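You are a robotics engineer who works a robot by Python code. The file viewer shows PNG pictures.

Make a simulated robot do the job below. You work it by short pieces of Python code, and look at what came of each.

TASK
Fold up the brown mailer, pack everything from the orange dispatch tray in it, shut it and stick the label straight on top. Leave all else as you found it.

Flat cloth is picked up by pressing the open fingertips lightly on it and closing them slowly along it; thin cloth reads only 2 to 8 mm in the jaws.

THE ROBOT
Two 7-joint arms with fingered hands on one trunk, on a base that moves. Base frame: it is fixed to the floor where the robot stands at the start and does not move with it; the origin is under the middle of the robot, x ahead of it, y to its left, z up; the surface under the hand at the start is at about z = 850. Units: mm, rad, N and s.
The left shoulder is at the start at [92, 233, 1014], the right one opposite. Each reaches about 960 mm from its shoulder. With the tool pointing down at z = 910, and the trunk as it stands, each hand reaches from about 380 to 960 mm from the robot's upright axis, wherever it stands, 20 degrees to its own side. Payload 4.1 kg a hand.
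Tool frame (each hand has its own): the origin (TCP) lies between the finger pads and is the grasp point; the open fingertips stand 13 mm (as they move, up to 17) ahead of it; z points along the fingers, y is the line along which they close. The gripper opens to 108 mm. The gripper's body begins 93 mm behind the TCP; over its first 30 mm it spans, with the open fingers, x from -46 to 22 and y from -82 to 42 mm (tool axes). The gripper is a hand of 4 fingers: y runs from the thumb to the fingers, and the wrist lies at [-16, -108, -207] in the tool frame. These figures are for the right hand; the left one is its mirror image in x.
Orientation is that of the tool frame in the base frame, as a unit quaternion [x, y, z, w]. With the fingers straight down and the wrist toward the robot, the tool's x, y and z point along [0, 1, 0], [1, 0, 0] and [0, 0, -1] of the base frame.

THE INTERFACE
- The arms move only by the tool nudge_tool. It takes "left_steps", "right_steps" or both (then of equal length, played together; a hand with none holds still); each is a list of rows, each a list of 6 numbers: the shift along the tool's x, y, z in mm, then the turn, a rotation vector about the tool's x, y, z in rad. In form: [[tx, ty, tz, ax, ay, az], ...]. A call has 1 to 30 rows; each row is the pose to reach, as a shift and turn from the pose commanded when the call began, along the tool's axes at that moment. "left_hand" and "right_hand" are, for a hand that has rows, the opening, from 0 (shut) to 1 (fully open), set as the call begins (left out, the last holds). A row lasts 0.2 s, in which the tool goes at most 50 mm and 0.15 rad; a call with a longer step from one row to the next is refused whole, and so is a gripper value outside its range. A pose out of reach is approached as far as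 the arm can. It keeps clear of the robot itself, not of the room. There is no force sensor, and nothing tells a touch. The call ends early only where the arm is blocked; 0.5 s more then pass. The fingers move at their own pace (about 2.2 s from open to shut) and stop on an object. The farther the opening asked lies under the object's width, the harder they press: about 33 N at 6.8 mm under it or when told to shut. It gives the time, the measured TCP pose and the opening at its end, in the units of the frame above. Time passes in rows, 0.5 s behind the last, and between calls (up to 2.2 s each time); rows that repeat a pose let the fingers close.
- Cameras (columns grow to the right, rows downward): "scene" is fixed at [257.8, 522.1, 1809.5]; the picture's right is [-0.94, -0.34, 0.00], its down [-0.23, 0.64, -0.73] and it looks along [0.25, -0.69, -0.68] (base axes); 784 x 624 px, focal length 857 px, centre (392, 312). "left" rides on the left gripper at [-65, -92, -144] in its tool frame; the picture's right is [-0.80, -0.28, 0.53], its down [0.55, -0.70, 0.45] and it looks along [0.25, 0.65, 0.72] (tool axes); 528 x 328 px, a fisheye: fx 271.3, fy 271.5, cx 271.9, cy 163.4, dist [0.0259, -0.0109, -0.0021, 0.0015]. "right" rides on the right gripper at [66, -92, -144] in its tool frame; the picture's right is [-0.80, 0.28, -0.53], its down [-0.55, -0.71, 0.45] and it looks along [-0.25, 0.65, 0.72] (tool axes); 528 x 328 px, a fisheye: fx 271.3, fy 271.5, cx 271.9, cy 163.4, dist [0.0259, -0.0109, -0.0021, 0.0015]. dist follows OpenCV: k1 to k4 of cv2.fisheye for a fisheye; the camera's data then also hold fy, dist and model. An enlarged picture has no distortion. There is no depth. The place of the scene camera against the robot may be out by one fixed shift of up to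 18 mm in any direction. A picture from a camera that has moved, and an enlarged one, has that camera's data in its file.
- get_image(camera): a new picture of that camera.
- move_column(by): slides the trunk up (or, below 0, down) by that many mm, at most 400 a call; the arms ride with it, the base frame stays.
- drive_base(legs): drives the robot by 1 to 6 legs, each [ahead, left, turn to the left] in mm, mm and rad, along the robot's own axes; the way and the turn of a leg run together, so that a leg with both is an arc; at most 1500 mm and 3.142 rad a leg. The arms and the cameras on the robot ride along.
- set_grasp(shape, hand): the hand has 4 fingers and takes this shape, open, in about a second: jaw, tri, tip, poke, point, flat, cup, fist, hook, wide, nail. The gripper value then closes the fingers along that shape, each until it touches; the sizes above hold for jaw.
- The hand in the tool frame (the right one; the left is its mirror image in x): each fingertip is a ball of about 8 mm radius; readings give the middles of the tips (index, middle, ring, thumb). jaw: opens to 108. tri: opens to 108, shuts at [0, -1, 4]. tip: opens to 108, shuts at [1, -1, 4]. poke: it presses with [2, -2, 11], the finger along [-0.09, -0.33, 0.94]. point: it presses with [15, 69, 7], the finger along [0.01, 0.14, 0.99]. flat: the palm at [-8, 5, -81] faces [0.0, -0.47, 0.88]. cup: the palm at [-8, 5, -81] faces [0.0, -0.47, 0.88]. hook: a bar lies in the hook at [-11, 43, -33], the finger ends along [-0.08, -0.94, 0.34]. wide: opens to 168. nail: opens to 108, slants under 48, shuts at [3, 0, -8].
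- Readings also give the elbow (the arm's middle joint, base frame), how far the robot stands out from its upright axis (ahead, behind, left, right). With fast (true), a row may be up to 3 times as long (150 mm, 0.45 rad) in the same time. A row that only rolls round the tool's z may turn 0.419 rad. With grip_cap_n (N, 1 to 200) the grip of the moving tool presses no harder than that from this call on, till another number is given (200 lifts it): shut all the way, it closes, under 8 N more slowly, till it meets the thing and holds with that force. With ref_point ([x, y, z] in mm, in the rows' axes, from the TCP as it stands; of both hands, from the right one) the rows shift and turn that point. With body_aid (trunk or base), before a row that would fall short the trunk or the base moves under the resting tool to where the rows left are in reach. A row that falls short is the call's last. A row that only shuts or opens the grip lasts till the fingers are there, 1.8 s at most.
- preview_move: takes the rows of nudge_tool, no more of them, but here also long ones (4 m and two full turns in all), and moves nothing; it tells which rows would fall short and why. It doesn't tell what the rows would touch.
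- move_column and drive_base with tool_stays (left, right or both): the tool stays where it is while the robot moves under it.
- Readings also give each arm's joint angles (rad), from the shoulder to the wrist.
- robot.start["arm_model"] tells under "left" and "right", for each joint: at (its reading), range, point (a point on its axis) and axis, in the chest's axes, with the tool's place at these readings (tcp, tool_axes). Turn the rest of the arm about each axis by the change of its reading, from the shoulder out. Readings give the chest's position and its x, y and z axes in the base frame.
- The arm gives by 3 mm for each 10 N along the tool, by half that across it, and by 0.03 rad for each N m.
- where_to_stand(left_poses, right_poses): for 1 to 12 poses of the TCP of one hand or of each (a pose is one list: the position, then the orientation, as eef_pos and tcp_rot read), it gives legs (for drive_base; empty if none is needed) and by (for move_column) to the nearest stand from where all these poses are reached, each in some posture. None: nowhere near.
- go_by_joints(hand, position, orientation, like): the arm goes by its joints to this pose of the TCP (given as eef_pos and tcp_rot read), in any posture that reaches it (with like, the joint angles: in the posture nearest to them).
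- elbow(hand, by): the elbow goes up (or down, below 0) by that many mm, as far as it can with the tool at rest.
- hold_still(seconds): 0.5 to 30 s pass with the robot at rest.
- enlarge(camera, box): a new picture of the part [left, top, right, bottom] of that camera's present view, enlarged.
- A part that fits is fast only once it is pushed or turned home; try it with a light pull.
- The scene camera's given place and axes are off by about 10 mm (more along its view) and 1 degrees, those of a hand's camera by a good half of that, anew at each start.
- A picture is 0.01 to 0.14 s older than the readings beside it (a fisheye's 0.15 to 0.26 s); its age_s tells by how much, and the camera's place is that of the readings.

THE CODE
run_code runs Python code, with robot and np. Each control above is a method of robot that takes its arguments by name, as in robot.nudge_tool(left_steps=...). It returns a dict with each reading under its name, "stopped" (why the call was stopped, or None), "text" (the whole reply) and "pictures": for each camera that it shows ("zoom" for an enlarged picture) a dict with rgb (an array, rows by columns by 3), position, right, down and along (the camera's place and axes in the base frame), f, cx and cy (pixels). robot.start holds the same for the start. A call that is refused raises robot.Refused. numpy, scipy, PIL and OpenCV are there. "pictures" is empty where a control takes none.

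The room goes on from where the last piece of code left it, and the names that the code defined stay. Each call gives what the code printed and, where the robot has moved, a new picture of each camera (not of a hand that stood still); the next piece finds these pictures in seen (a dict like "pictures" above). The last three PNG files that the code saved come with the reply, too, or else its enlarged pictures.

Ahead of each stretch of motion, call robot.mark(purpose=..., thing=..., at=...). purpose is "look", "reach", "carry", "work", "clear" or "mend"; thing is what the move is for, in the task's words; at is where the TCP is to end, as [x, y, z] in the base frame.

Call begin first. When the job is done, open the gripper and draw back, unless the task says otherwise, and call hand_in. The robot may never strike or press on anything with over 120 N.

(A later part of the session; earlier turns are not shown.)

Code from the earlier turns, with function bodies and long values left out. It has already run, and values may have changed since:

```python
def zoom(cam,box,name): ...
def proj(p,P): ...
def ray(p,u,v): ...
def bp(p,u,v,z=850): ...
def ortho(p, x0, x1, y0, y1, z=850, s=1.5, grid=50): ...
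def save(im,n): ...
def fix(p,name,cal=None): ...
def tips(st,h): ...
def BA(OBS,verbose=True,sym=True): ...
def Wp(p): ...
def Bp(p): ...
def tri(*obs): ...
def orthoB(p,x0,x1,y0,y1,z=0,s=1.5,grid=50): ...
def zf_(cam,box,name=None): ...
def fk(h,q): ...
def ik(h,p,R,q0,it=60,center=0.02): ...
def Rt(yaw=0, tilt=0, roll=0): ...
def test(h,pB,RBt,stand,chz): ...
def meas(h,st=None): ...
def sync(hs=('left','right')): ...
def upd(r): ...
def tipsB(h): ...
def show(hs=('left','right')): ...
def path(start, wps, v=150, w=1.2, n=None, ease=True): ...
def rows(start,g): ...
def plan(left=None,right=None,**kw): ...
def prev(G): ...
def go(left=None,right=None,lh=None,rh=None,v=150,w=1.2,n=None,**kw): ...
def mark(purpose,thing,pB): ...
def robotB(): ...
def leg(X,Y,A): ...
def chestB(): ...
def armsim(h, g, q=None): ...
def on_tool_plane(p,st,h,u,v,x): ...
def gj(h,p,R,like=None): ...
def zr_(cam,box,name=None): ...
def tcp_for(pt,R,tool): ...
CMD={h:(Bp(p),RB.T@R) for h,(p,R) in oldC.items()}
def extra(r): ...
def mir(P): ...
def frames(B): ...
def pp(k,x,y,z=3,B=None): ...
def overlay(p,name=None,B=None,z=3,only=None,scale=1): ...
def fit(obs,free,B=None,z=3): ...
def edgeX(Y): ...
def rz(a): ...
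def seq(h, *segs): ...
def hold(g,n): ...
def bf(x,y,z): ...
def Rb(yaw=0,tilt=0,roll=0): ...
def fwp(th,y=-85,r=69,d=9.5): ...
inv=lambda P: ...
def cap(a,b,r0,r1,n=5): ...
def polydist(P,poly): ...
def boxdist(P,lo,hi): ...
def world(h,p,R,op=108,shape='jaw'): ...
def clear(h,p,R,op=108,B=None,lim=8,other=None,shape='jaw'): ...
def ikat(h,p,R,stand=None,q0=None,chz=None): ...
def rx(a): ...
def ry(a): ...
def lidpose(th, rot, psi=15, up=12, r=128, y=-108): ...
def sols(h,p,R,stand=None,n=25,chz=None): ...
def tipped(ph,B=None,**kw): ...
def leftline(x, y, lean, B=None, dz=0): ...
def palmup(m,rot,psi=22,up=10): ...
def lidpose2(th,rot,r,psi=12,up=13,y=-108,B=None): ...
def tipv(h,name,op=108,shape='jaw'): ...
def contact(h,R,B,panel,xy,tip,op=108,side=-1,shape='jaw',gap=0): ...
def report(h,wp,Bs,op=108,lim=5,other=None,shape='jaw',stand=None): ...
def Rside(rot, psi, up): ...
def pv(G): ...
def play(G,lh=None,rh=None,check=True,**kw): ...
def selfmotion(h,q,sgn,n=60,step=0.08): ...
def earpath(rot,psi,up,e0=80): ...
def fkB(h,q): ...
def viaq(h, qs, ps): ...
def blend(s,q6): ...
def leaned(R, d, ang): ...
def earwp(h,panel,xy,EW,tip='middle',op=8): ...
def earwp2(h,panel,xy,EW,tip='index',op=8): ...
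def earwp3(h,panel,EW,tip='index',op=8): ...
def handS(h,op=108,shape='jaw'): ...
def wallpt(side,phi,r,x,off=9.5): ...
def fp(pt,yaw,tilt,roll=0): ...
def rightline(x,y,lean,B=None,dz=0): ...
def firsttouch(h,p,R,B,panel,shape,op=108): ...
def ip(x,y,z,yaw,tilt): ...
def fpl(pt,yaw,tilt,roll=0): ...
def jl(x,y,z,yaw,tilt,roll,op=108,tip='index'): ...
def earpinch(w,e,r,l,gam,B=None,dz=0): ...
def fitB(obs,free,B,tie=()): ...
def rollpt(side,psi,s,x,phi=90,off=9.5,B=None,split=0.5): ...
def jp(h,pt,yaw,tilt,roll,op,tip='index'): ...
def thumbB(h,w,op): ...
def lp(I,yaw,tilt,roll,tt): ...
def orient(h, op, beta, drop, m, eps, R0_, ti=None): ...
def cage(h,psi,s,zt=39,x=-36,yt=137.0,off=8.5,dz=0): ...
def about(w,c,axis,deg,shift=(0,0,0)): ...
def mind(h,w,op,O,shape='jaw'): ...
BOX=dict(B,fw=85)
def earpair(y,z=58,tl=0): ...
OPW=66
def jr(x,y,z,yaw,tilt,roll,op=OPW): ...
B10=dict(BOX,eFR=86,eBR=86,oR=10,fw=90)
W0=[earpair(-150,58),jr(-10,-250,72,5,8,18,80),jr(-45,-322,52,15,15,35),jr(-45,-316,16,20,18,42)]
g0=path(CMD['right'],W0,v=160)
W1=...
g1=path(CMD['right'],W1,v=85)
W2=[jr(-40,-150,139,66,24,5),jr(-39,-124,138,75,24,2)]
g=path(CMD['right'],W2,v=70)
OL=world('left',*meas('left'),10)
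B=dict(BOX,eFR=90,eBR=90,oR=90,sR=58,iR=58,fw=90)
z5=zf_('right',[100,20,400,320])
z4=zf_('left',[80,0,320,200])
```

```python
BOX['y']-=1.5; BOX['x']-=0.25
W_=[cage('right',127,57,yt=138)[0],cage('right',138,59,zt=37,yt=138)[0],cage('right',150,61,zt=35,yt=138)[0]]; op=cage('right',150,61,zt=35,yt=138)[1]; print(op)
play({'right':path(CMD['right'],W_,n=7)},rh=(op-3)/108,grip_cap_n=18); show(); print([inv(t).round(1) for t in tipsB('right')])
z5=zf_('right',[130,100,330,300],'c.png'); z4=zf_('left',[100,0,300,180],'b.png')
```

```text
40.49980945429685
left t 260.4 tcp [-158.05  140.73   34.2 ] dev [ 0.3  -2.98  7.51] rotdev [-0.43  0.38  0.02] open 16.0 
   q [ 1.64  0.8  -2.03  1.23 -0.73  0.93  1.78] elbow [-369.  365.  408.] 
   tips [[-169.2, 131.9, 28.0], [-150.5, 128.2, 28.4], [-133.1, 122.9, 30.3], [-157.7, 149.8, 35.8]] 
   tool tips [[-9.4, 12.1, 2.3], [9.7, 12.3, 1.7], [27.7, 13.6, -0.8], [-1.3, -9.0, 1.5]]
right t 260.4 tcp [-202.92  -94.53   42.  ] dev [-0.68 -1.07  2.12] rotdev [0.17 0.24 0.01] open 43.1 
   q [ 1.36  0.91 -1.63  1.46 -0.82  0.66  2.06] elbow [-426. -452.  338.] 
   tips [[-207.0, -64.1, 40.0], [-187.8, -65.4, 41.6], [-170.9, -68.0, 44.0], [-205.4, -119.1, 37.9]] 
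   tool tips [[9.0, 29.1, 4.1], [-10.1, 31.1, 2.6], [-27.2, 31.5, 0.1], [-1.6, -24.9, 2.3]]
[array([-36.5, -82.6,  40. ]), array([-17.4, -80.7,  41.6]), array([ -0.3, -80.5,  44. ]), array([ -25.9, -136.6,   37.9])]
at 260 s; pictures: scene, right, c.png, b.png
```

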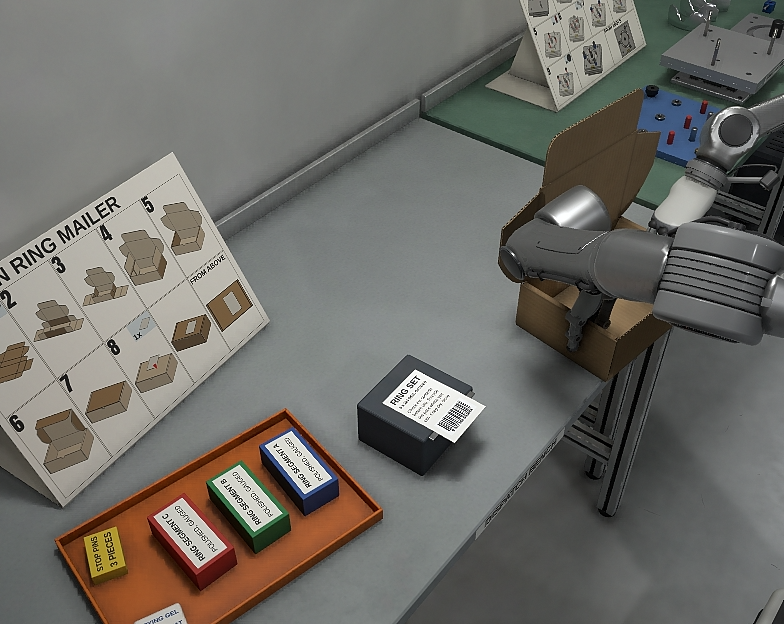

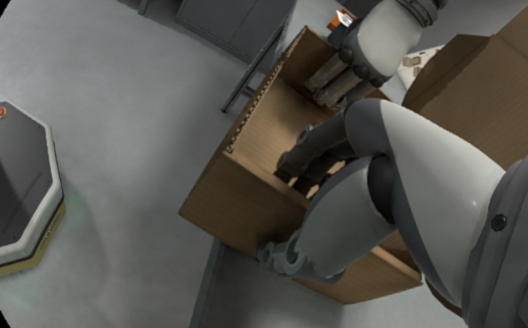

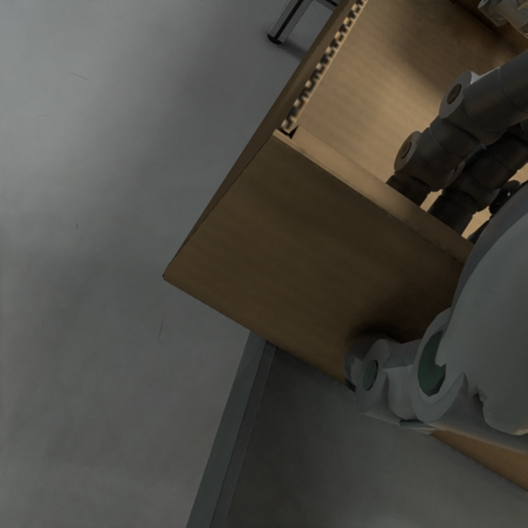

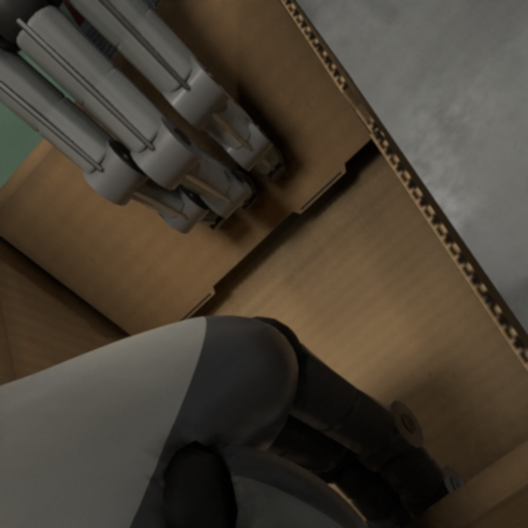

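```python
Rf=Rb(90,-6,0); wf=(bf(-27.5,-128,31),Rf)
g=path(CMD['right'],[wf],n=4,ease=False); g+=[wf]*3
play({'right':g},rh=0.0,grip_cap_n=32); show(); print([inv(t).round(1) for t in tipsB('right')])
z5=zf_('right',[130,100,330,300],'c.png'); z4=zf_('left',[130,0,280,140],'b.png')
```

```text
left t 262.3 tcp [-158.3   138.86   34.8 ] dev [ 0.05 -4.84  8.11] rotdev [-0.55  0.51 -0.08] open 15.8 
   q [ 1.64  0.8  -2.03  1.23 -0.73  0.93  1.78] elbow [-370.  366.  411.] 
   tips [[-168.0, 130.0, 28.7], [-151.3, 124.0, 28.9], [-133.6, 122.2, 30.3], [-157.9, 147.5, 36.3]] 
   tool tips [[-7.9, 11.9, 2.4], [9.6, 14.5, 1.1], [27.3, 12.7, 0.1], [-1.2, -8.6, 1.4]]
right t 262.3 tcp [-207.  -106.2   36.5] dev [-1.43  4.21  5.5 ] rotdev [ 0.79  0.03 -0.01] open 31.2 
   q [ 1.48  0.87 -1.75  1.44 -0.91  0.71  2.19] elbow [-417. -434.  369.] 
   tips [[-212.0, -81.4, 30.6], [-193.5, -83.8, 30.8], [-176.6, -87.0, 34.4], [-209.8, -119.2, 36.2]] 
   tool tips [[9.0, 24.1, 3.7], [-9.6, 24.7, 3.4], [-26.8, 24.0, -0.2], [0.6, -13.2, 1.5]]
[array([ -38.6, -100.4,   30.6]), array([-20. , -99.8,  30.8]), array([  -2.8, -100.2,   34.4]), array([ -30.2, -137.4,   36.2])]
at 262 s; pictures: scene, right, c.png, b.png
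```

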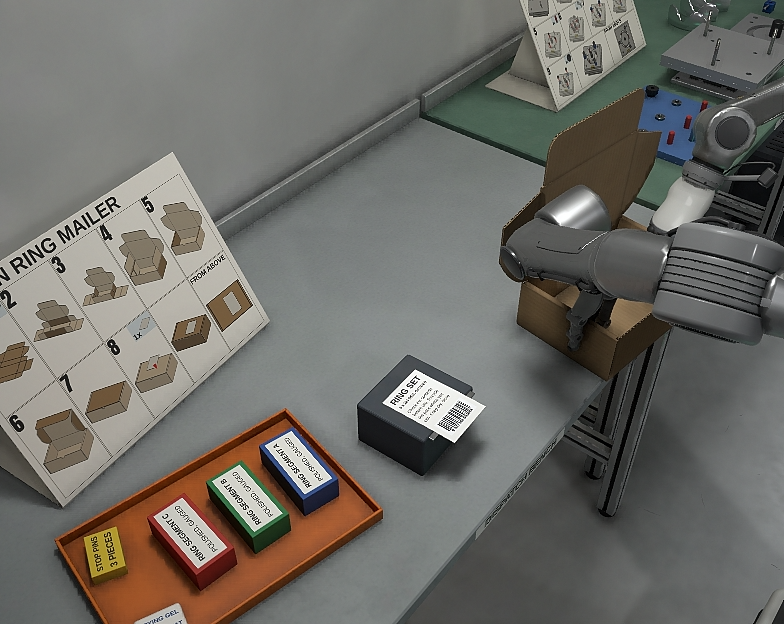

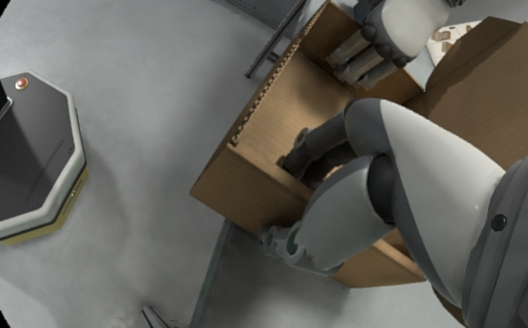

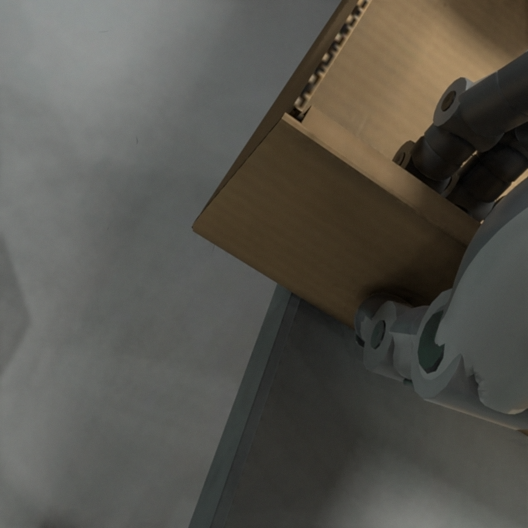

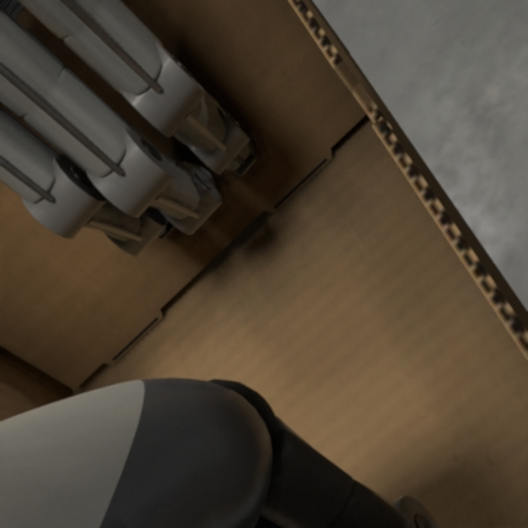

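```python
w=(bf(-27.5,-127,39),Rb(90,-3,0))
play({'right':path(CMD['right'],[w],n=2)+[w]*2},rh=0.0,grip_cap_n=200); show(); print([inv(t).round(1) for t in tipsB('right')])
z5=zf_('right',[130,100,330,300],'c.png'); z4=zf_('left',[130,0,280,140],'b.png')
```

```text
left t 263.6 tcp [-158.02  138.64   34.8 ] dev [ 0.33 -5.07  8.11] rotdev [-0.55  0.51 -0.08] open 15.8 
   q [ 1.64  0.8  -2.03  1.23 -0.73  0.93  1.78] elbow [-369.  364.  411.] 
   tips [[-167.7, 129.8, 28.7], [-151.0, 123.8, 28.9], [-132.3, 121.4, 29.8], [-157.6, 147.3, 36.3]] 
   tool tips [[-7.9, 11.9, 2.4], [9.6, 14.5, 1.1], [28.4, 13.2, 0.4], [-1.2, -8.6, 1.4]]
right t 263.6 tcp [-207.22 -111.51   39.9 ] dev [-1.81 -2.08  0.9 ] rotdev [ 0.05 -0.01 -0.11] open 18.6 
   q [ 1.45  0.9  -1.72  1.46 -0.89  0.7   2.15] elbow [-422. -446.  364.] 
   tips [[-213.4, -98.1, 36.3], [-194.6, -98.8, 37.9], [-177.9, -100.5, 40.0], [-210.4, -117.5, 40.6]] 
   tool tips [[8.3, 12.4, 3.0], [-10.3, 14.7, 1.2], [-27.1, 15.7, -0.9], [2.1, -6.5, -0.4]]
[array([ -37.2, -117.1,   36.3]), array([ -18.6, -114.8,   37.9]), array([  -1.8, -113.7,   40. ]), array([ -31.1, -135.8,   40.6])]
at 264 s; pictures: scene, right, c.png, b.png
```

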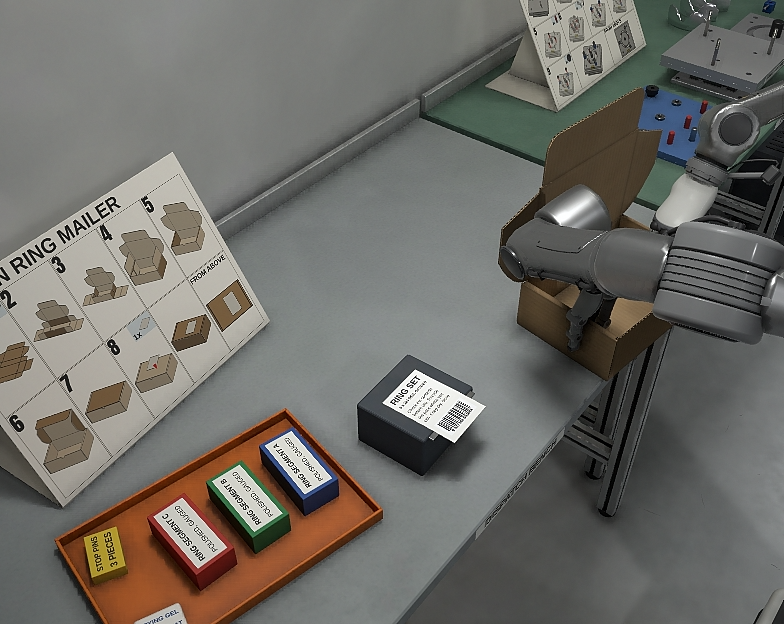

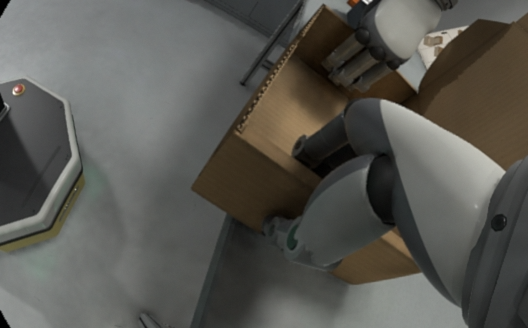

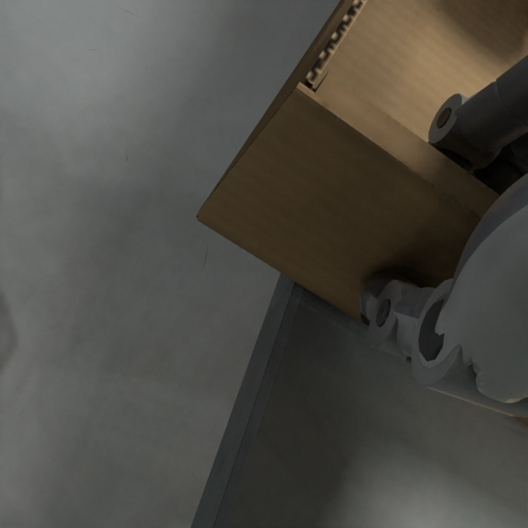

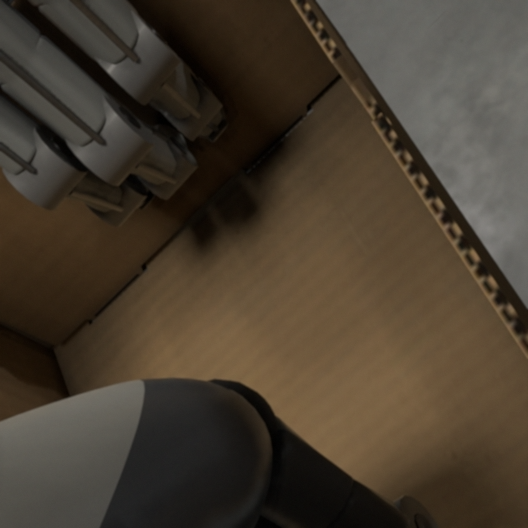

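```python
BOX.update(oR=90,sR=68,iR=112,eFR=90,eBR=90,fw=90.5,bw=90.5,y=BOX['y']-1.5)
c0=np.array([BOX['x'],BOX['y'],0]); c1=np.array([-98,85,0.]); da=-2-BOX['a']
base={'left':(CMD['left'][0]+[0,-4,8.5],CMD['left'][1]),'right':(CMD['right'][0]+[0,-0.5,1.0],CMD['right'][1])}
G={}
u=[0,0.06,0.22,0.44,0.66,0.85,0.96,1]
for h in base: G[h]=[(c0+(c1-c0)*s+rz(da*s)@(base[h][0]-c0),rz(da*s)@base[h][1]) for s in u]
print(pv(G),[armsim(h,G[h])[-1][0].round(2) for h in G])
Bn=dict(BOX,x=c1[0],y=c1[1],a=-2); print([c for c in clear('left',*G['left'][-1],10,Bn,25) if 'disp' in c or 'label' in c], pp('dL',307,191.5,3,Bn))
```

```text
(True, 'every row is in reach') [array([ 1.44,  0.86, -1.71,  1.  , -0.96,  1.13,  1.81]), array([ 1.42,  0.59, -1.59,  0.97, -0.82,  0.96,  1.93])]
[] [ -6.48 273.42 220.18]
at 264 s; pictures: scene
```

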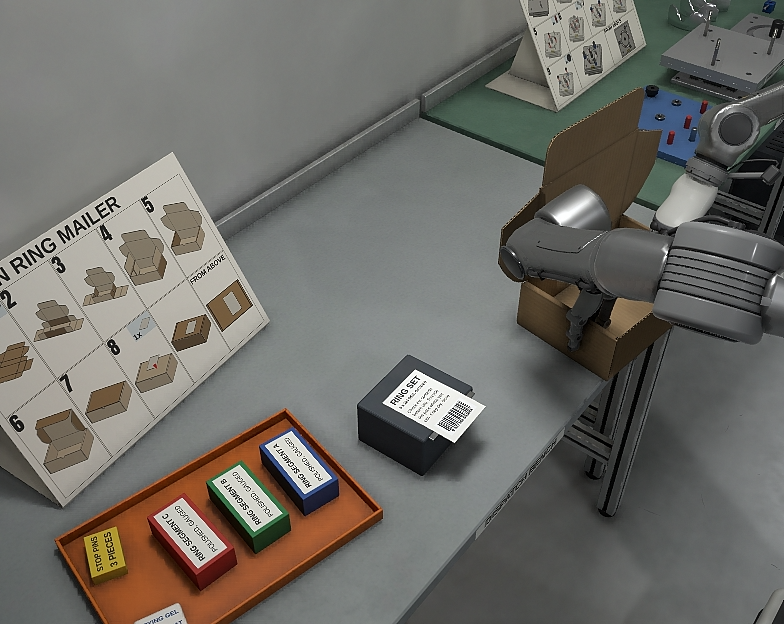

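```python
mark('carry','brown mailer: fully onto the table',G['left'][-1][0]); play(G); show()
BOX=Bn; ex=rz(BOX['a'])@np.array([1.,0,0]); ey=rz(BOX['a'])@np.array([0,1.,0])
print([inv(t).round(1) for t in tipsB('left')],[inv(t).round(1) for t in tipsB('right')])
pR,RR=CMD['right']; pL,RL=CMD['left']
mark('clear','brown mailer: left wall',pL)
play({'right':[(pR+[0,0,-3],RR),(pR+[0,0,-7],RR)],'left':[(pL,RL)]*2},lh=0.42); show()
z5=zf_('right',[290,0,420,110],'c.png'); z4=zf_('left',[130,0,280,140],'b.png'); ps=zf_('scene',[440,80,740,380]); overlay(ps,'s.png',only=['base','fw','oL','dL','lid','dR'])
```

```text
left t 265.7 tcp [-115.47  214.22   36.1 ] dev [0.37 0.56 0.91] rotdev [-0.84  0.45 -0.18] open 15.6 
   q [ 1.58  0.85 -2.02  1.06 -0.68  1.01  1.71] elbow [-377.  389.  393.] 
   tips [[-123.9, 203.6, 29.5], [-106.6, 200.4, 30.2], [-89.4, 199.0, 31.4], [-116.2, 222.9, 37.6]] 
   tool tips [[-7.8, 12.6, 2.7], [9.6, 14.5, 1.1], [26.9, 14.5, -0.3], [-1.2, -8.6, 1.4]]
right t 265.7 tcp [-130.51  -41.84   40.5 ] dev [-0.46 -1.87  0.5 ] rotdev [-0.15  0.04 -0.21] open 11.8 
   q [ 1.46  0.61 -1.66  1.02 -0.77  0.92  1.93] elbow [-374. -347.  333.] 
   tips [[-140.1, -30.2, 36.4], [-121.0, -31.1, 37.6], [-103.2, -30.8, 41.1], [-131.8, -50.3, 39.8]] 
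   tool tips [[10.0, 11.5, 3.5], [-9.1, 11.2, 2.3], [-26.9, 12.0, -1.3], [1.0, -8.5, 1.2]]
[array([-30. , 117.7,  29.5]), array([-12.6, 115. ,  30.2]), array([  4.7, 114.3,  31.4]), array([-23. , 137.1,  37.6])] [array([ -38. , -116.6,   36.4]), array([ -18.9, -116.9,   37.6]), array([  -1.1, -115.9,   41.1]), array([ -29.1, -136.4,   39.8])]
left t 266.6 tcp [-115.38  210.27   35.2 ] dev [ 0.47 -3.39  0.01] rotdev [-0.04  0.55 -0.18] open 24.3 
   q [ 1.58  0.85 -2.02  1.06 -0.69  1.    1.72] elbow [-377.  387.  395.] 
   tips [[-124.5, 196.6, 28.1], [-106.4, 193.8, 28.0], [-88.0, 193.6, 29.5], [-114.5, 223.8, 38.4]] 
   tool tips [[-8.3, 15.7, 2.0], [9.9, 17.4, 1.2], [28.3, 16.1, -0.1], [0.1, -13.8, 1.6]]
right t 266.6 tcp [-131.05  -39.8    36.8 ] dev [-1.    0.17  3.8 ] rotdev [0.31 0.11 0.13] open 11.9 
   q [ 1.45  0.6  -1.66  1.01 -0.76  0.92  1.92] elbow [-374. -344.  328.] 
   tips [[-140.7, -28.2, 32.8], [-120.4, -28.3, 33.9], [-103.8, -28.6, 37.5], [-132.3, -48.3, 36.0]] 
   tool tips [[10.0, 11.5, 3.5], [-10.3, 12.0, 2.3], [-26.9, 12.0, -1.3], [1.0, -8.5, 1.2]]
at 267 s; pictures: scene, right, left, c.png, b.png, s.png
```

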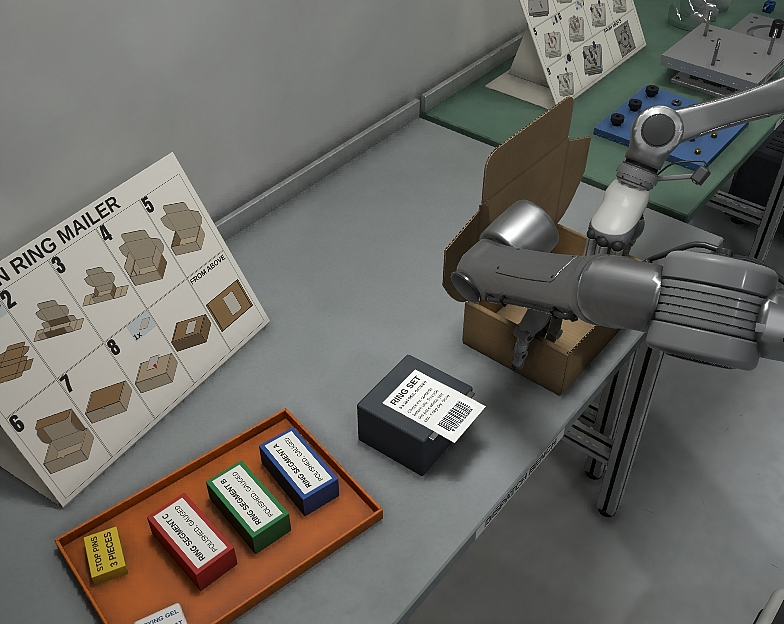

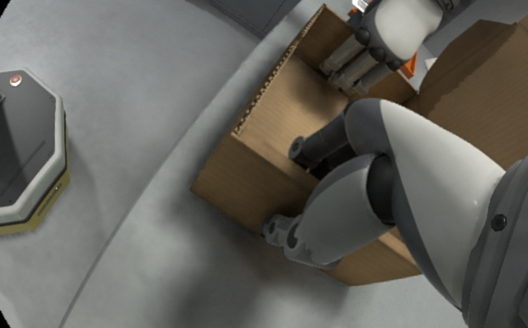

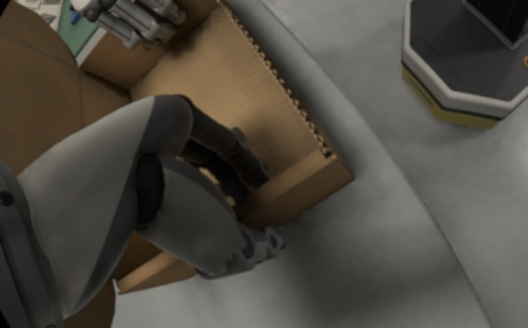

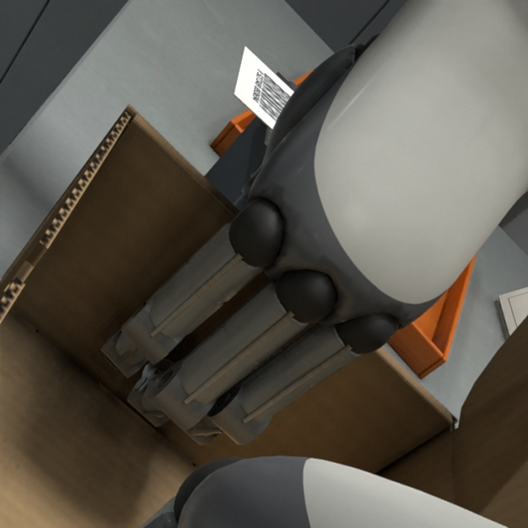

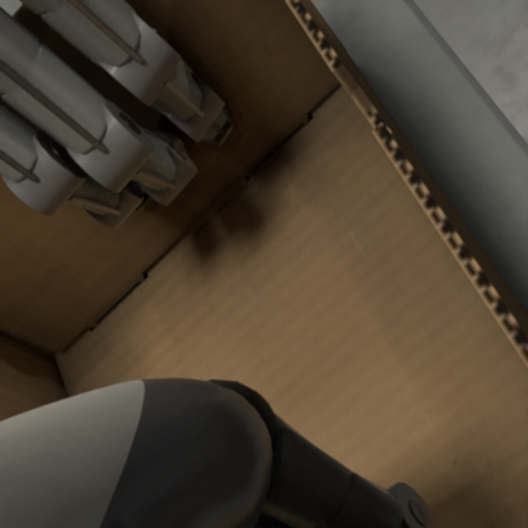

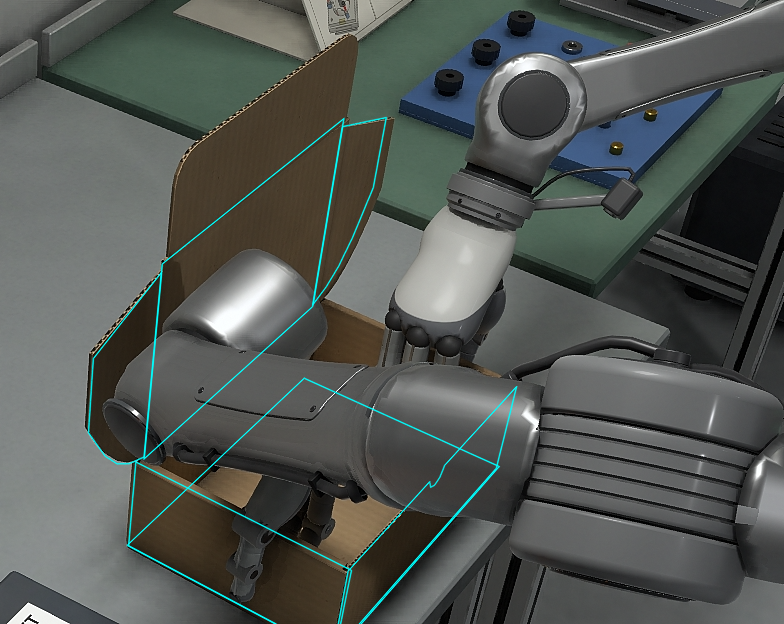

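```python
r=upd(robot.get_image(camera='right')); print({k:v for k,v in r.items() if k in('t','left_opening','left_fingertips')})
z5=zf_('right',[295,35,365,105],'c.png'); z4=zf_('left',[140,20,230,110],'b.png')
```

```text
{}
at 267 s; pictures: c.png, b.png
```

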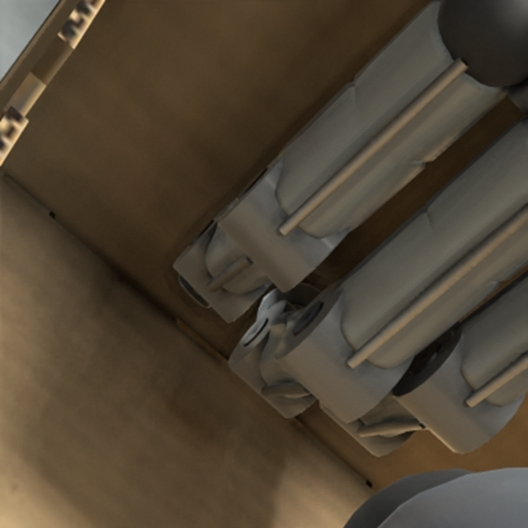

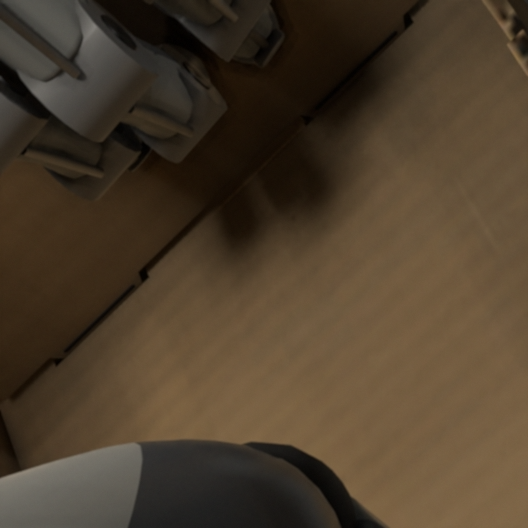

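```python
OPL=34
tr=[inv(t) for t in tipsB('right')]; yc=(np.mean([t[1] for t in tr[:3]])+tr[3][1])/2; print('right wall centre',yc)
PPL=jp('left',bf(-68,-123.5,103),-8,47,-10,OPL); OR=world('right',*meas('right'),10)
print(thumbB('left',PPL,OPL),mind('left',(PPL[0]+[0,0,-12],PPL[1]),OPL,OR))
pL,RL=CMD['left']
W_=[(pL+[0,0,40]-ey*10,RL),(pL+[-14,-22,92],Rb(-80,-6)),jp('left',bf(-62,30,140),-45,20,-3,OPL),jp('left',bf(-88,-70,128),-20,38,-7,OPL),jp('left',bf(-76,-120,112),-9,46,-10,OPL),PPL]
gl=path(CMD['left'],W_,v=200)
for i,((p,R),s) in enumerate(zip(gl,armsim('left',gl))): print(i,inv(p).round(),s[0].round(1),round(s[1]),mind('left',(p,R),OPL,OR),clear('left',p,R,OPL,lim=6))
print(pv({'left':gl}))
```

```text
right wall centre -124.27055936839282
[-101.66 -114.3    67.51] (9, 'middletip', 'index')
0 [-22. 124.  51.] [ 1.6  0.9 -2.   1.1 -0.7  1.   1.8] 0 (128, 'ring', 'ring') []
1 [-23. 116.  85.] [ 1.6  0.9 -1.9  1.1 -0.8  1.1  1.8] 0 (125, 'ring', 'ring') ['thumbtip/oL 5', 'thumbtip/sL 6']
2 [-29. 110. 115.] [ 1.6  1.  -1.8  1.2 -0.7  1.1  1.9] 0 (128, 'middle', 'middle') []
3 [-36. 104. 128.] [ 1.5  1.  -1.7  1.2 -0.7  1.   1.9] 0 (132, 'middle', 'middle') []
4 [-43.  97. 130.] [ 1.5  1.1 -1.7  1.4 -0.7  0.8  2. ] 0 (133, 'middle', 'middle') []
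5 [-50.  89. 132.] [ 1.5  1.2 -1.7  1.5 -0.7  0.7  2.1] 0 (132, 'middle', 'middle') []
6 [-57.  80. 134.] [ 1.5  1.2 -1.7  1.6 -0.7  0.5  2.2] 0 (125, 'indextip', 'index') []
7 [-64.  69. 135.] [ 1.5  1.3 -1.7  1.7 -0.7  0.3  2.3] 0 (116, 'indextip', 'index') []
8 [-71.  56. 135.] [ 1.5  1.3 -1.8  1.8 -0.7  0.1  2.4] 0 (106, 'indextip', 'index') []
9 [-80.  38. 134.] [ 1.6  1.3 -2.   1.9 -0.6 -0.2  2.4] 0 (91, 'indextip', 'index') []
10 [-92.  11. 130.] [ 1.6  1.2 -2.1  2.1 -0.5 -0.5  2.3] 0 (71, 'indextip', 'index') []
11 [-101.  -20.  123.] [ 1.5  1.1 -2.   2.2 -0.4 -0.8  2.2] 0 (50, 'indextip', 'index') []
12 [-106.  -51.  116.] [ 1.3  1.  -1.9  2.2 -0.4 -1.1  2.2] 0 (34, 'indextip', 'index') []
13 [-103.  -84.  108.] [ 1.2  0.8 -1.8  2.2 -0.4 -1.3  2.1] 0 (21, 'middletip', 'index') []
14 [ -95. -110.   97.] [ 1.1  0.7 -1.7  2.1 -0.4 -1.5  2.1] 0 (15, 'ringtip', 'index') []
15 [ -86. -115.   87.] [ 1.   0.6 -1.6  2.  -0.5 -1.5  2. ] 0 (8, 'ringtip', 'index') ['thumbtip/fw 4']
(True, 'every row is in reach')
at 267 s; pictures: scene
```

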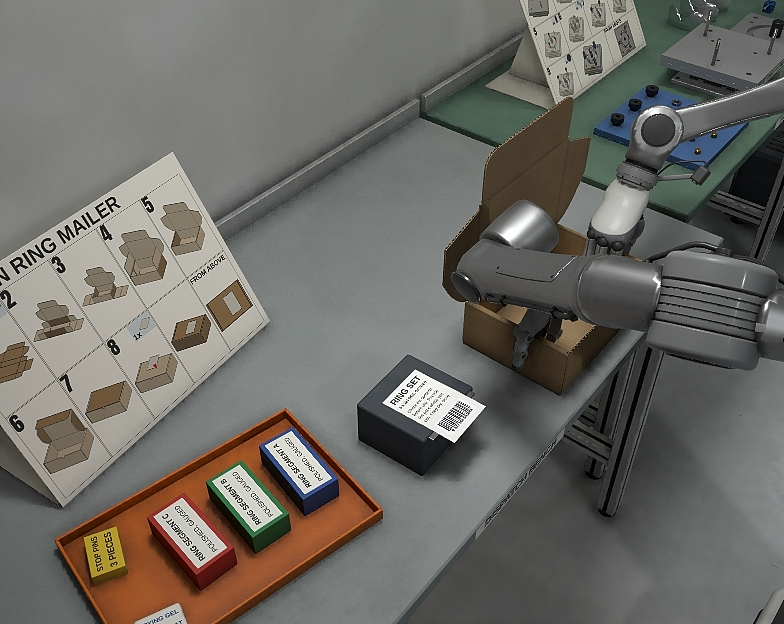

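```python
sync(['left']); pL,RL=CMD['left']
W_[0]=(pL+[0,0,42],RL); W_[1]=(pL+[-12,-14,94],Rb(-80,-6))
gl=path(CMD['left'],W_,v=200)
mark('reach','brown mailer: top of the right wall',PPL[0]); play({'left':gl},lh=OPL/108); show(); sync(['left'])
print([inv(t).round(1) for t in tipsB('left')],[inv(t).round(1) for t in tipsB('right')])
z4=zf_('left',[225,160,315,250],'b.png'); z5=zf_('right',[290,0,420,110],'c.png'); ps=zf_('scene',[440,200,680,420],'s.png')
```

```text
left t 270.6 tcp [-187.77  -23.5    86.3 ] dev [ 0.62  3.01 -0.32] rotdev [-0.06 -0.22  0.45] open 31.6 
   q [ 1.36  0.64 -1.96  2.02 -0.34 -1.6   2.35] elbow [-362.  337.  292.] 
   tips [[-169.4, -32.4, 102.5], [-165.7, -14.1, 100.0], [-164.7, 4.3, 100.8], [-202.8, -22.6, 66.3]] 
   tool tips [[-8.5, 24.3, 4.2], [10.4, 25.3, 4.1], [28.2, 26.8, -0.1], [1.9, -24.8, 2.6]]
right t 270.6 tcp [-130.88  -39.33   36.7 ] dev [-0.83  0.64  3.7 ] rotdev [0.31 0.11 0.13] open 12.4 
   q [ 1.45  0.6  -1.66  1.   -0.76  0.92  1.91] elbow [-377. -342.  328.] 
   tips [[-140.5, -27.7, 32.7], [-121.0, -27.3, 34.7], [-103.5, -27.8, 37.8], [-132.2, -47.8, 35.9]] 
   tool tips [[10.0, 11.5, 3.5], [-9.5, 12.4, 1.4], [-27.0, 12.4, -1.7], [1.0, -8.5, 1.2]]
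[array([ -67.3, -119.9,  102.5]), array([ -64.2, -101.4,  100. ]), array([-63.8, -83. , 100.8]), array([-100.9, -111.2,   66.3])] [array([ -38.6, -114.1,   32.7]), array([ -19.1, -113.1,   34.7]), array([  -1.5, -112.9,   37.8]), array([ -29.5, -134. ,   35.9])]
at 271 s; pictures: scene, left, b.png, c.png, s.png
```

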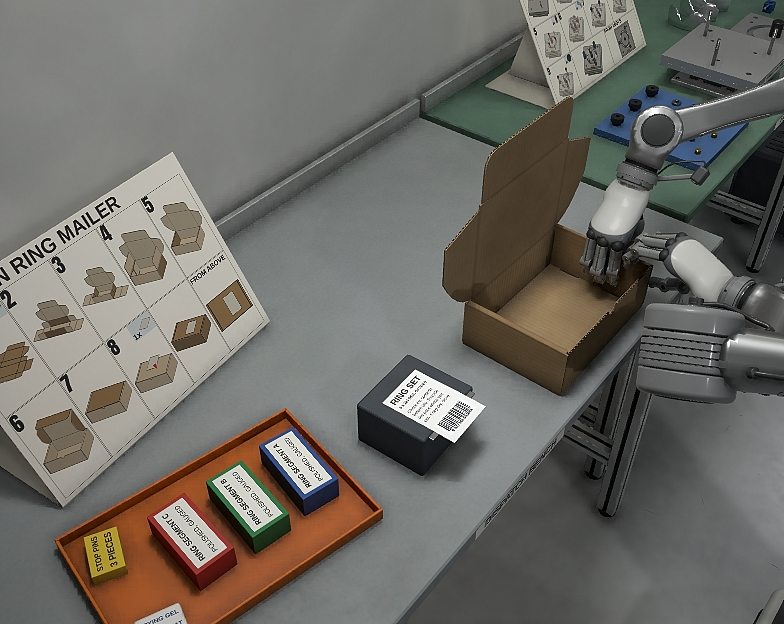

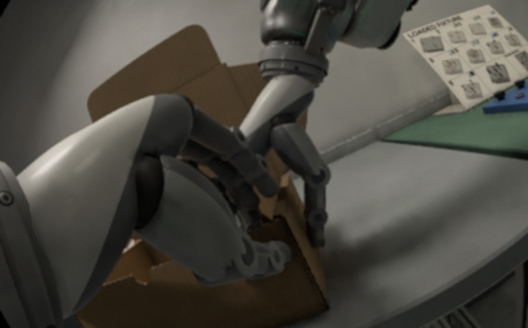

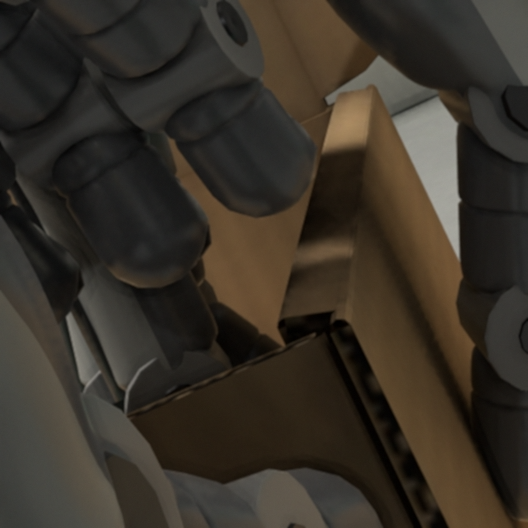

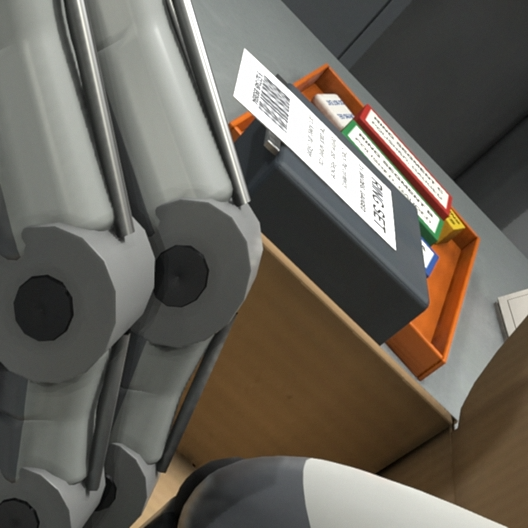

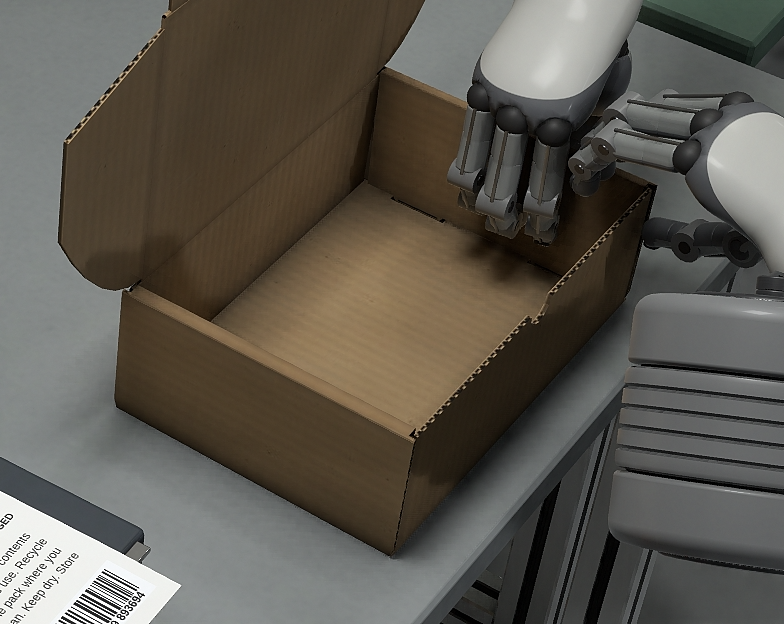

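```python
pR,RR=CMD['right']; pL,RL=CMD['left']; c=pR+RR@np.array([0,-1,1.])
gl=[(pL-ey*3+ex*a+[0,0,-z],RL) for a,z in((0,6),(0.5,13),(2,18),(3,21.5),(3,21.5))]
gr=[about((pR,RR),c,ex,-d,[0,0,-z]) for d,z in((2,2),(4,4),(6,6.5),(8,8.5),(8,8.5))]
mark('work','brown mailer: press the right wall top down',gl[-1][0]); play({'left':gl,'right':gr}); show()
print([inv(t).round(1) for t in tipsB('left')],[inv(t).round(1) for t in tipsB('right')])
z4=zf_('left',[235,155,305,225],'b.png'); ps=zf_('scene',[540,240,610,300],'s.png')
```

```text
left t 272.1 tcp [-187.99  -29.44   70.7 ] dev [-3.12 -2.84  5.9 ] rotdev [-0.24 -0.82 -0.5 ] open 33.6 
   q [ 1.33  0.61 -1.97  1.96 -0.37 -1.59  2.38] elbow [-361.  334.  276.] 
   tips [[-166.4, -40.5, 90.3], [-166.0, -20.1, 84.7], [-164.9, -1.8, 85.5], [-202.7, -28.5, 50.5]] 
   tool tips [[-10.4, 28.9, 5.2], [10.4, 25.3, 4.1], [28.2, 26.8, -0.1], [1.9, -24.8, 2.6]]
right t 272.1 tcp [-131.34  -38.22   35.6 ] dev [-1.29  1.63 11.26] rotdev [ 0.64 -0.07 -0.17] open 12.4 
   q [ 1.51  0.53 -1.74  0.95 -0.81  0.95  2.  ] elbow [-369. -316.  343.] 
   tips [[-141.1, -27.9, 31.0], [-120.9, -28.6, 32.6], [-104.1, -28.2, 36.0], [-132.7, -46.8, 36.8]] 
   tool tips [[10.2, 10.6, 2.7], [-10.1, 10.4, 1.2], [-26.8, 10.8, -2.4], [1.0, -8.7, 0.4]]
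[array([ -64. , -127.8,   90.3]), array([ -64.3, -107.4,   84.7]), array([-63.8, -89.1,  85.5]), array([-100.7, -117.1,   50.5])] [array([ -39.2, -114.3,   31. ]), array([ -18.9, -114.3,   32.6]), array([  -2.2, -113.3,   36. ]), array([ -30. , -132.9,   36.8])]
at 272 s; pictures: scene, right, left, b.png, s.png
```

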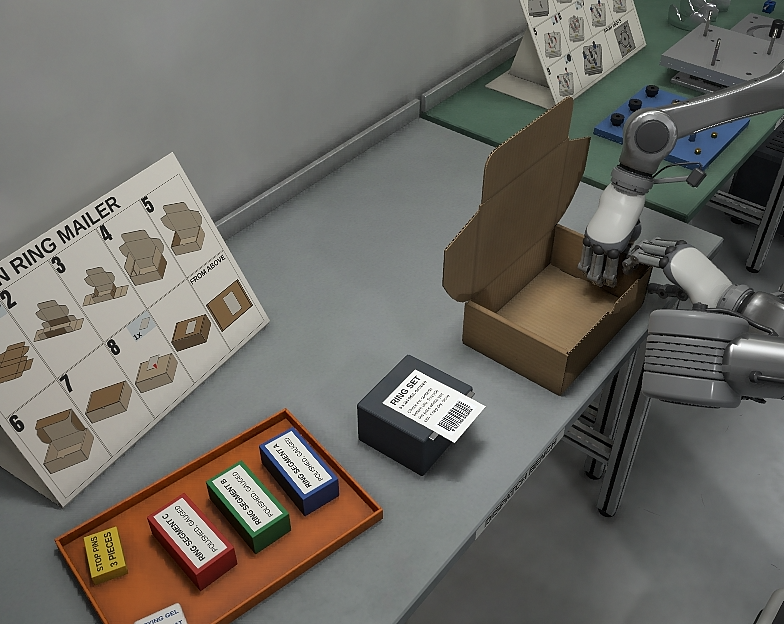

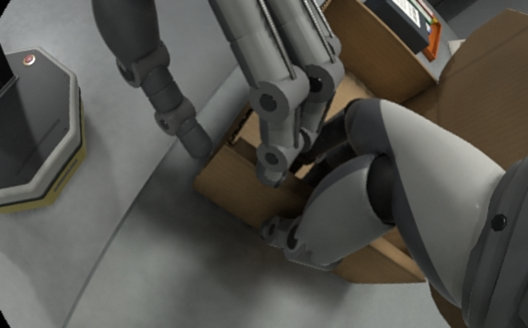

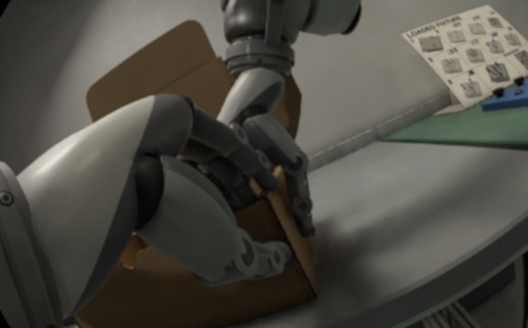

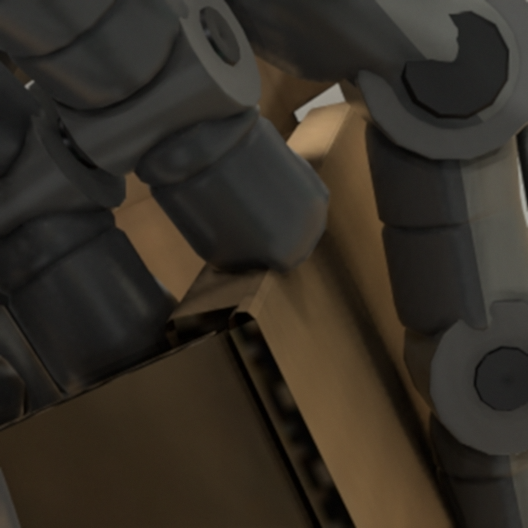

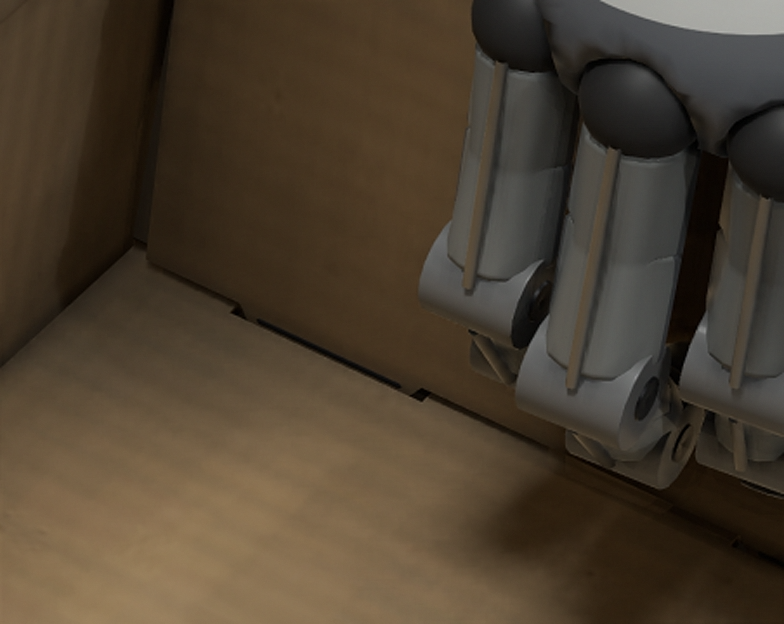

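```python
pL,RL=CMD['left']; pR,RR=CMD['right']
gl=[(pL+ey*b+ex*a+[0,0,z],RL) for a,b,z in((-2,0,10),(-3,4,16),(-3,5.5,10),(-1.5,5.5,3),(0,5.5,-1),(1,5.5,-3),(1,5.5,-3))]
gr=[(pR,RR)]*4+[(pR+[0,0,-2.5],RR)]*3
play({'left':gl,'right':gr}); show()
print([inv(t).round(1) for t in tipsB('left')])
z4=zf_('left',[235,155,305,225],'b.png'); ps=zf_('scene',[540,240,610,300],'s.png')
```

```text
left t 274.1 tcp [-190.22  -24.69   72.4 ] dev [-6.54 -3.55 10.6 ] rotdev [-0.59 -1.47 -0.53] open 33.0 
   q [ 1.33  0.62 -1.98  1.97 -0.38 -1.59  2.38] elbow [-363.  334.  278.] 
   tips [[-169.4, -34.7, 90.7], [-168.4, -15.3, 86.6], [-167.3, 3.0, 87.2], [-204.7, -23.9, 52.0]] 
   tool tips [[-9.3, 27.4, 5.6], [10.4, 25.3, 4.1], [28.2, 26.8, -0.1], [1.9, -24.8, 2.6]]
right t 274.1 tcp [-131.58  -37.77   34.9 ] dev [-1.54  2.08 13.06] rotdev [ 0.43 -0.15  0.54] open 13.9 
   q [ 1.51  0.53 -1.74  0.94 -0.81  0.97  1.98] elbow [-364. -312.  338.] 
   tips [[-133.4, -27.8, 30.6], [-121.2, -28.0, 31.8], [-104.9, -27.4, 34.2], [-132.8, -46.4, 36.1]] 
   tool tips [[2.1, 10.5, 2.4], [-10.1, 10.4, 1.2], [-26.4, 11.0, -1.3], [1.0, -8.7, 0.4]]
[array([ -67.2, -122.1,   90.7]), array([ -66.9, -102.7,   86.6]), array([-66.4, -84.4,  87.2]), array([-102.8, -112.5,   52. ])]
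at 274 s; pictures: scene, left, b.png, s.png
```

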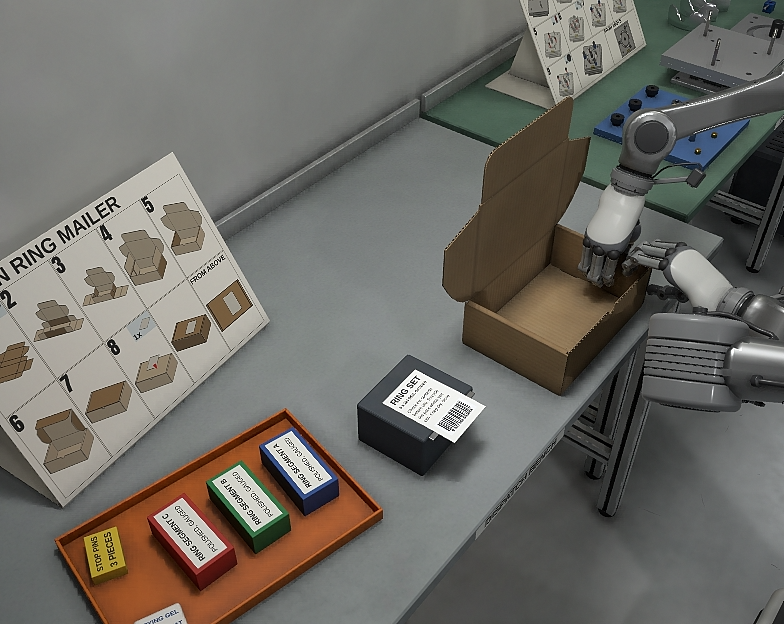

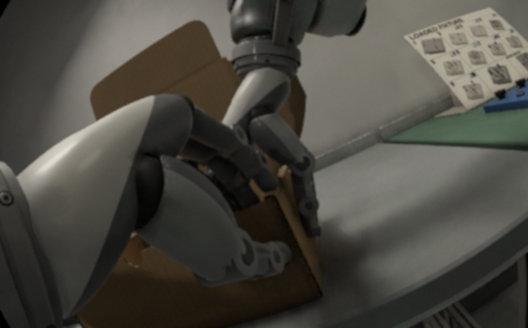

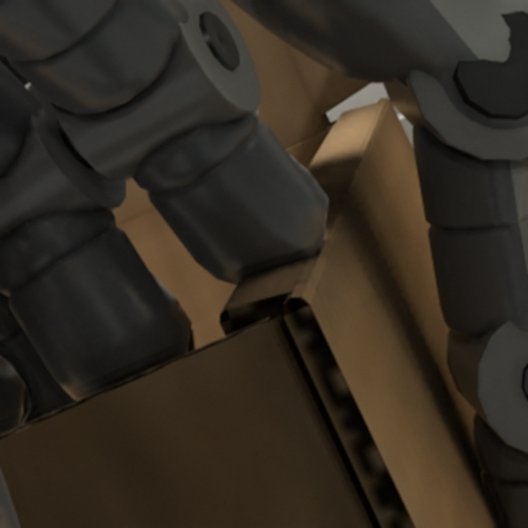

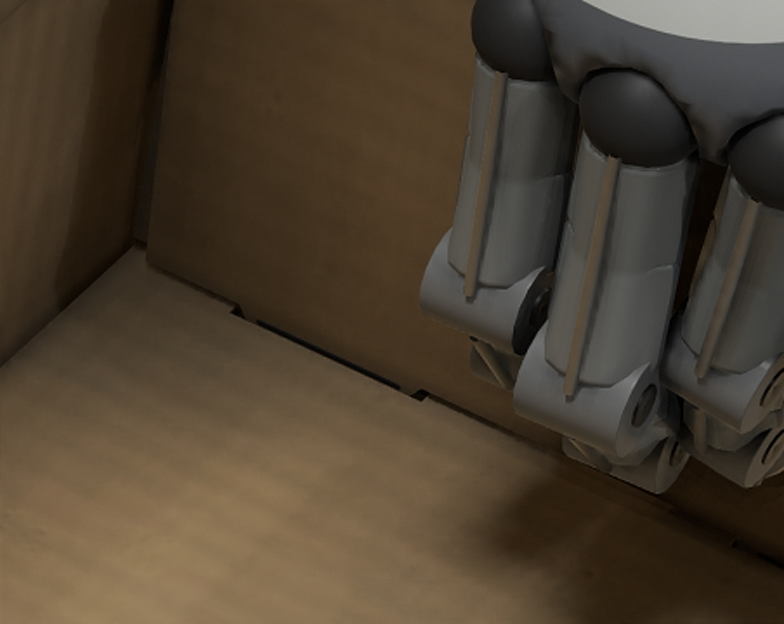

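```python
show()
zf_('scene',[430,80,700,410],'a.png')
zf_('scene',[540,240,610,300],'b.png')
zf_('left',[215,135,325,245],'c.png')
```

```text
left t 274.1 tcp [-190.22  -24.69   72.4 ] dev [-6.54 -3.55 10.6 ] rotdev [-0.59 -1.47 -0.53] open 33.0 
   q [ 1.33  0.62 -1.98  1.97 -0.38 -1.59  2.38] elbow [-363.  334.  278.] 
   tips [[-169.4, -34.7, 90.7], [-168.4, -15.3, 86.6], [-167.3, 3.0, 87.2], [-204.7, -23.9, 52.0]] 
   tool tips [[-9.3, 27.4, 5.6], [10.4, 25.3, 4.1], [28.2, 26.8, -0.1], [1.9, -24.8, 2.6]]
right t 274.1 tcp [-131.58  -37.77   34.9 ] dev [-1.54  2.08 13.06] rotdev [ 0.43 -0.15  0.54] open 13.9 
   q [ 1.51  0.53 -1.74  0.94 -0.81  0.97  1.98] elbow [-364. -312.  338.] 
   tips [[-133.4, -27.8, 30.6], [-121.2, -28.0, 31.8], [-104.9, -27.4, 34.2], [-132.8, -46.4, 36.1]] 
   tool tips [[2.1, 10.5, 2.4], [-10.1, 10.4, 1.2], [-26.4, 11.0, -1.3], [1.0, -8.7, 0.4]]
at 274 s; pictures: a.png, b.png, c.png
```

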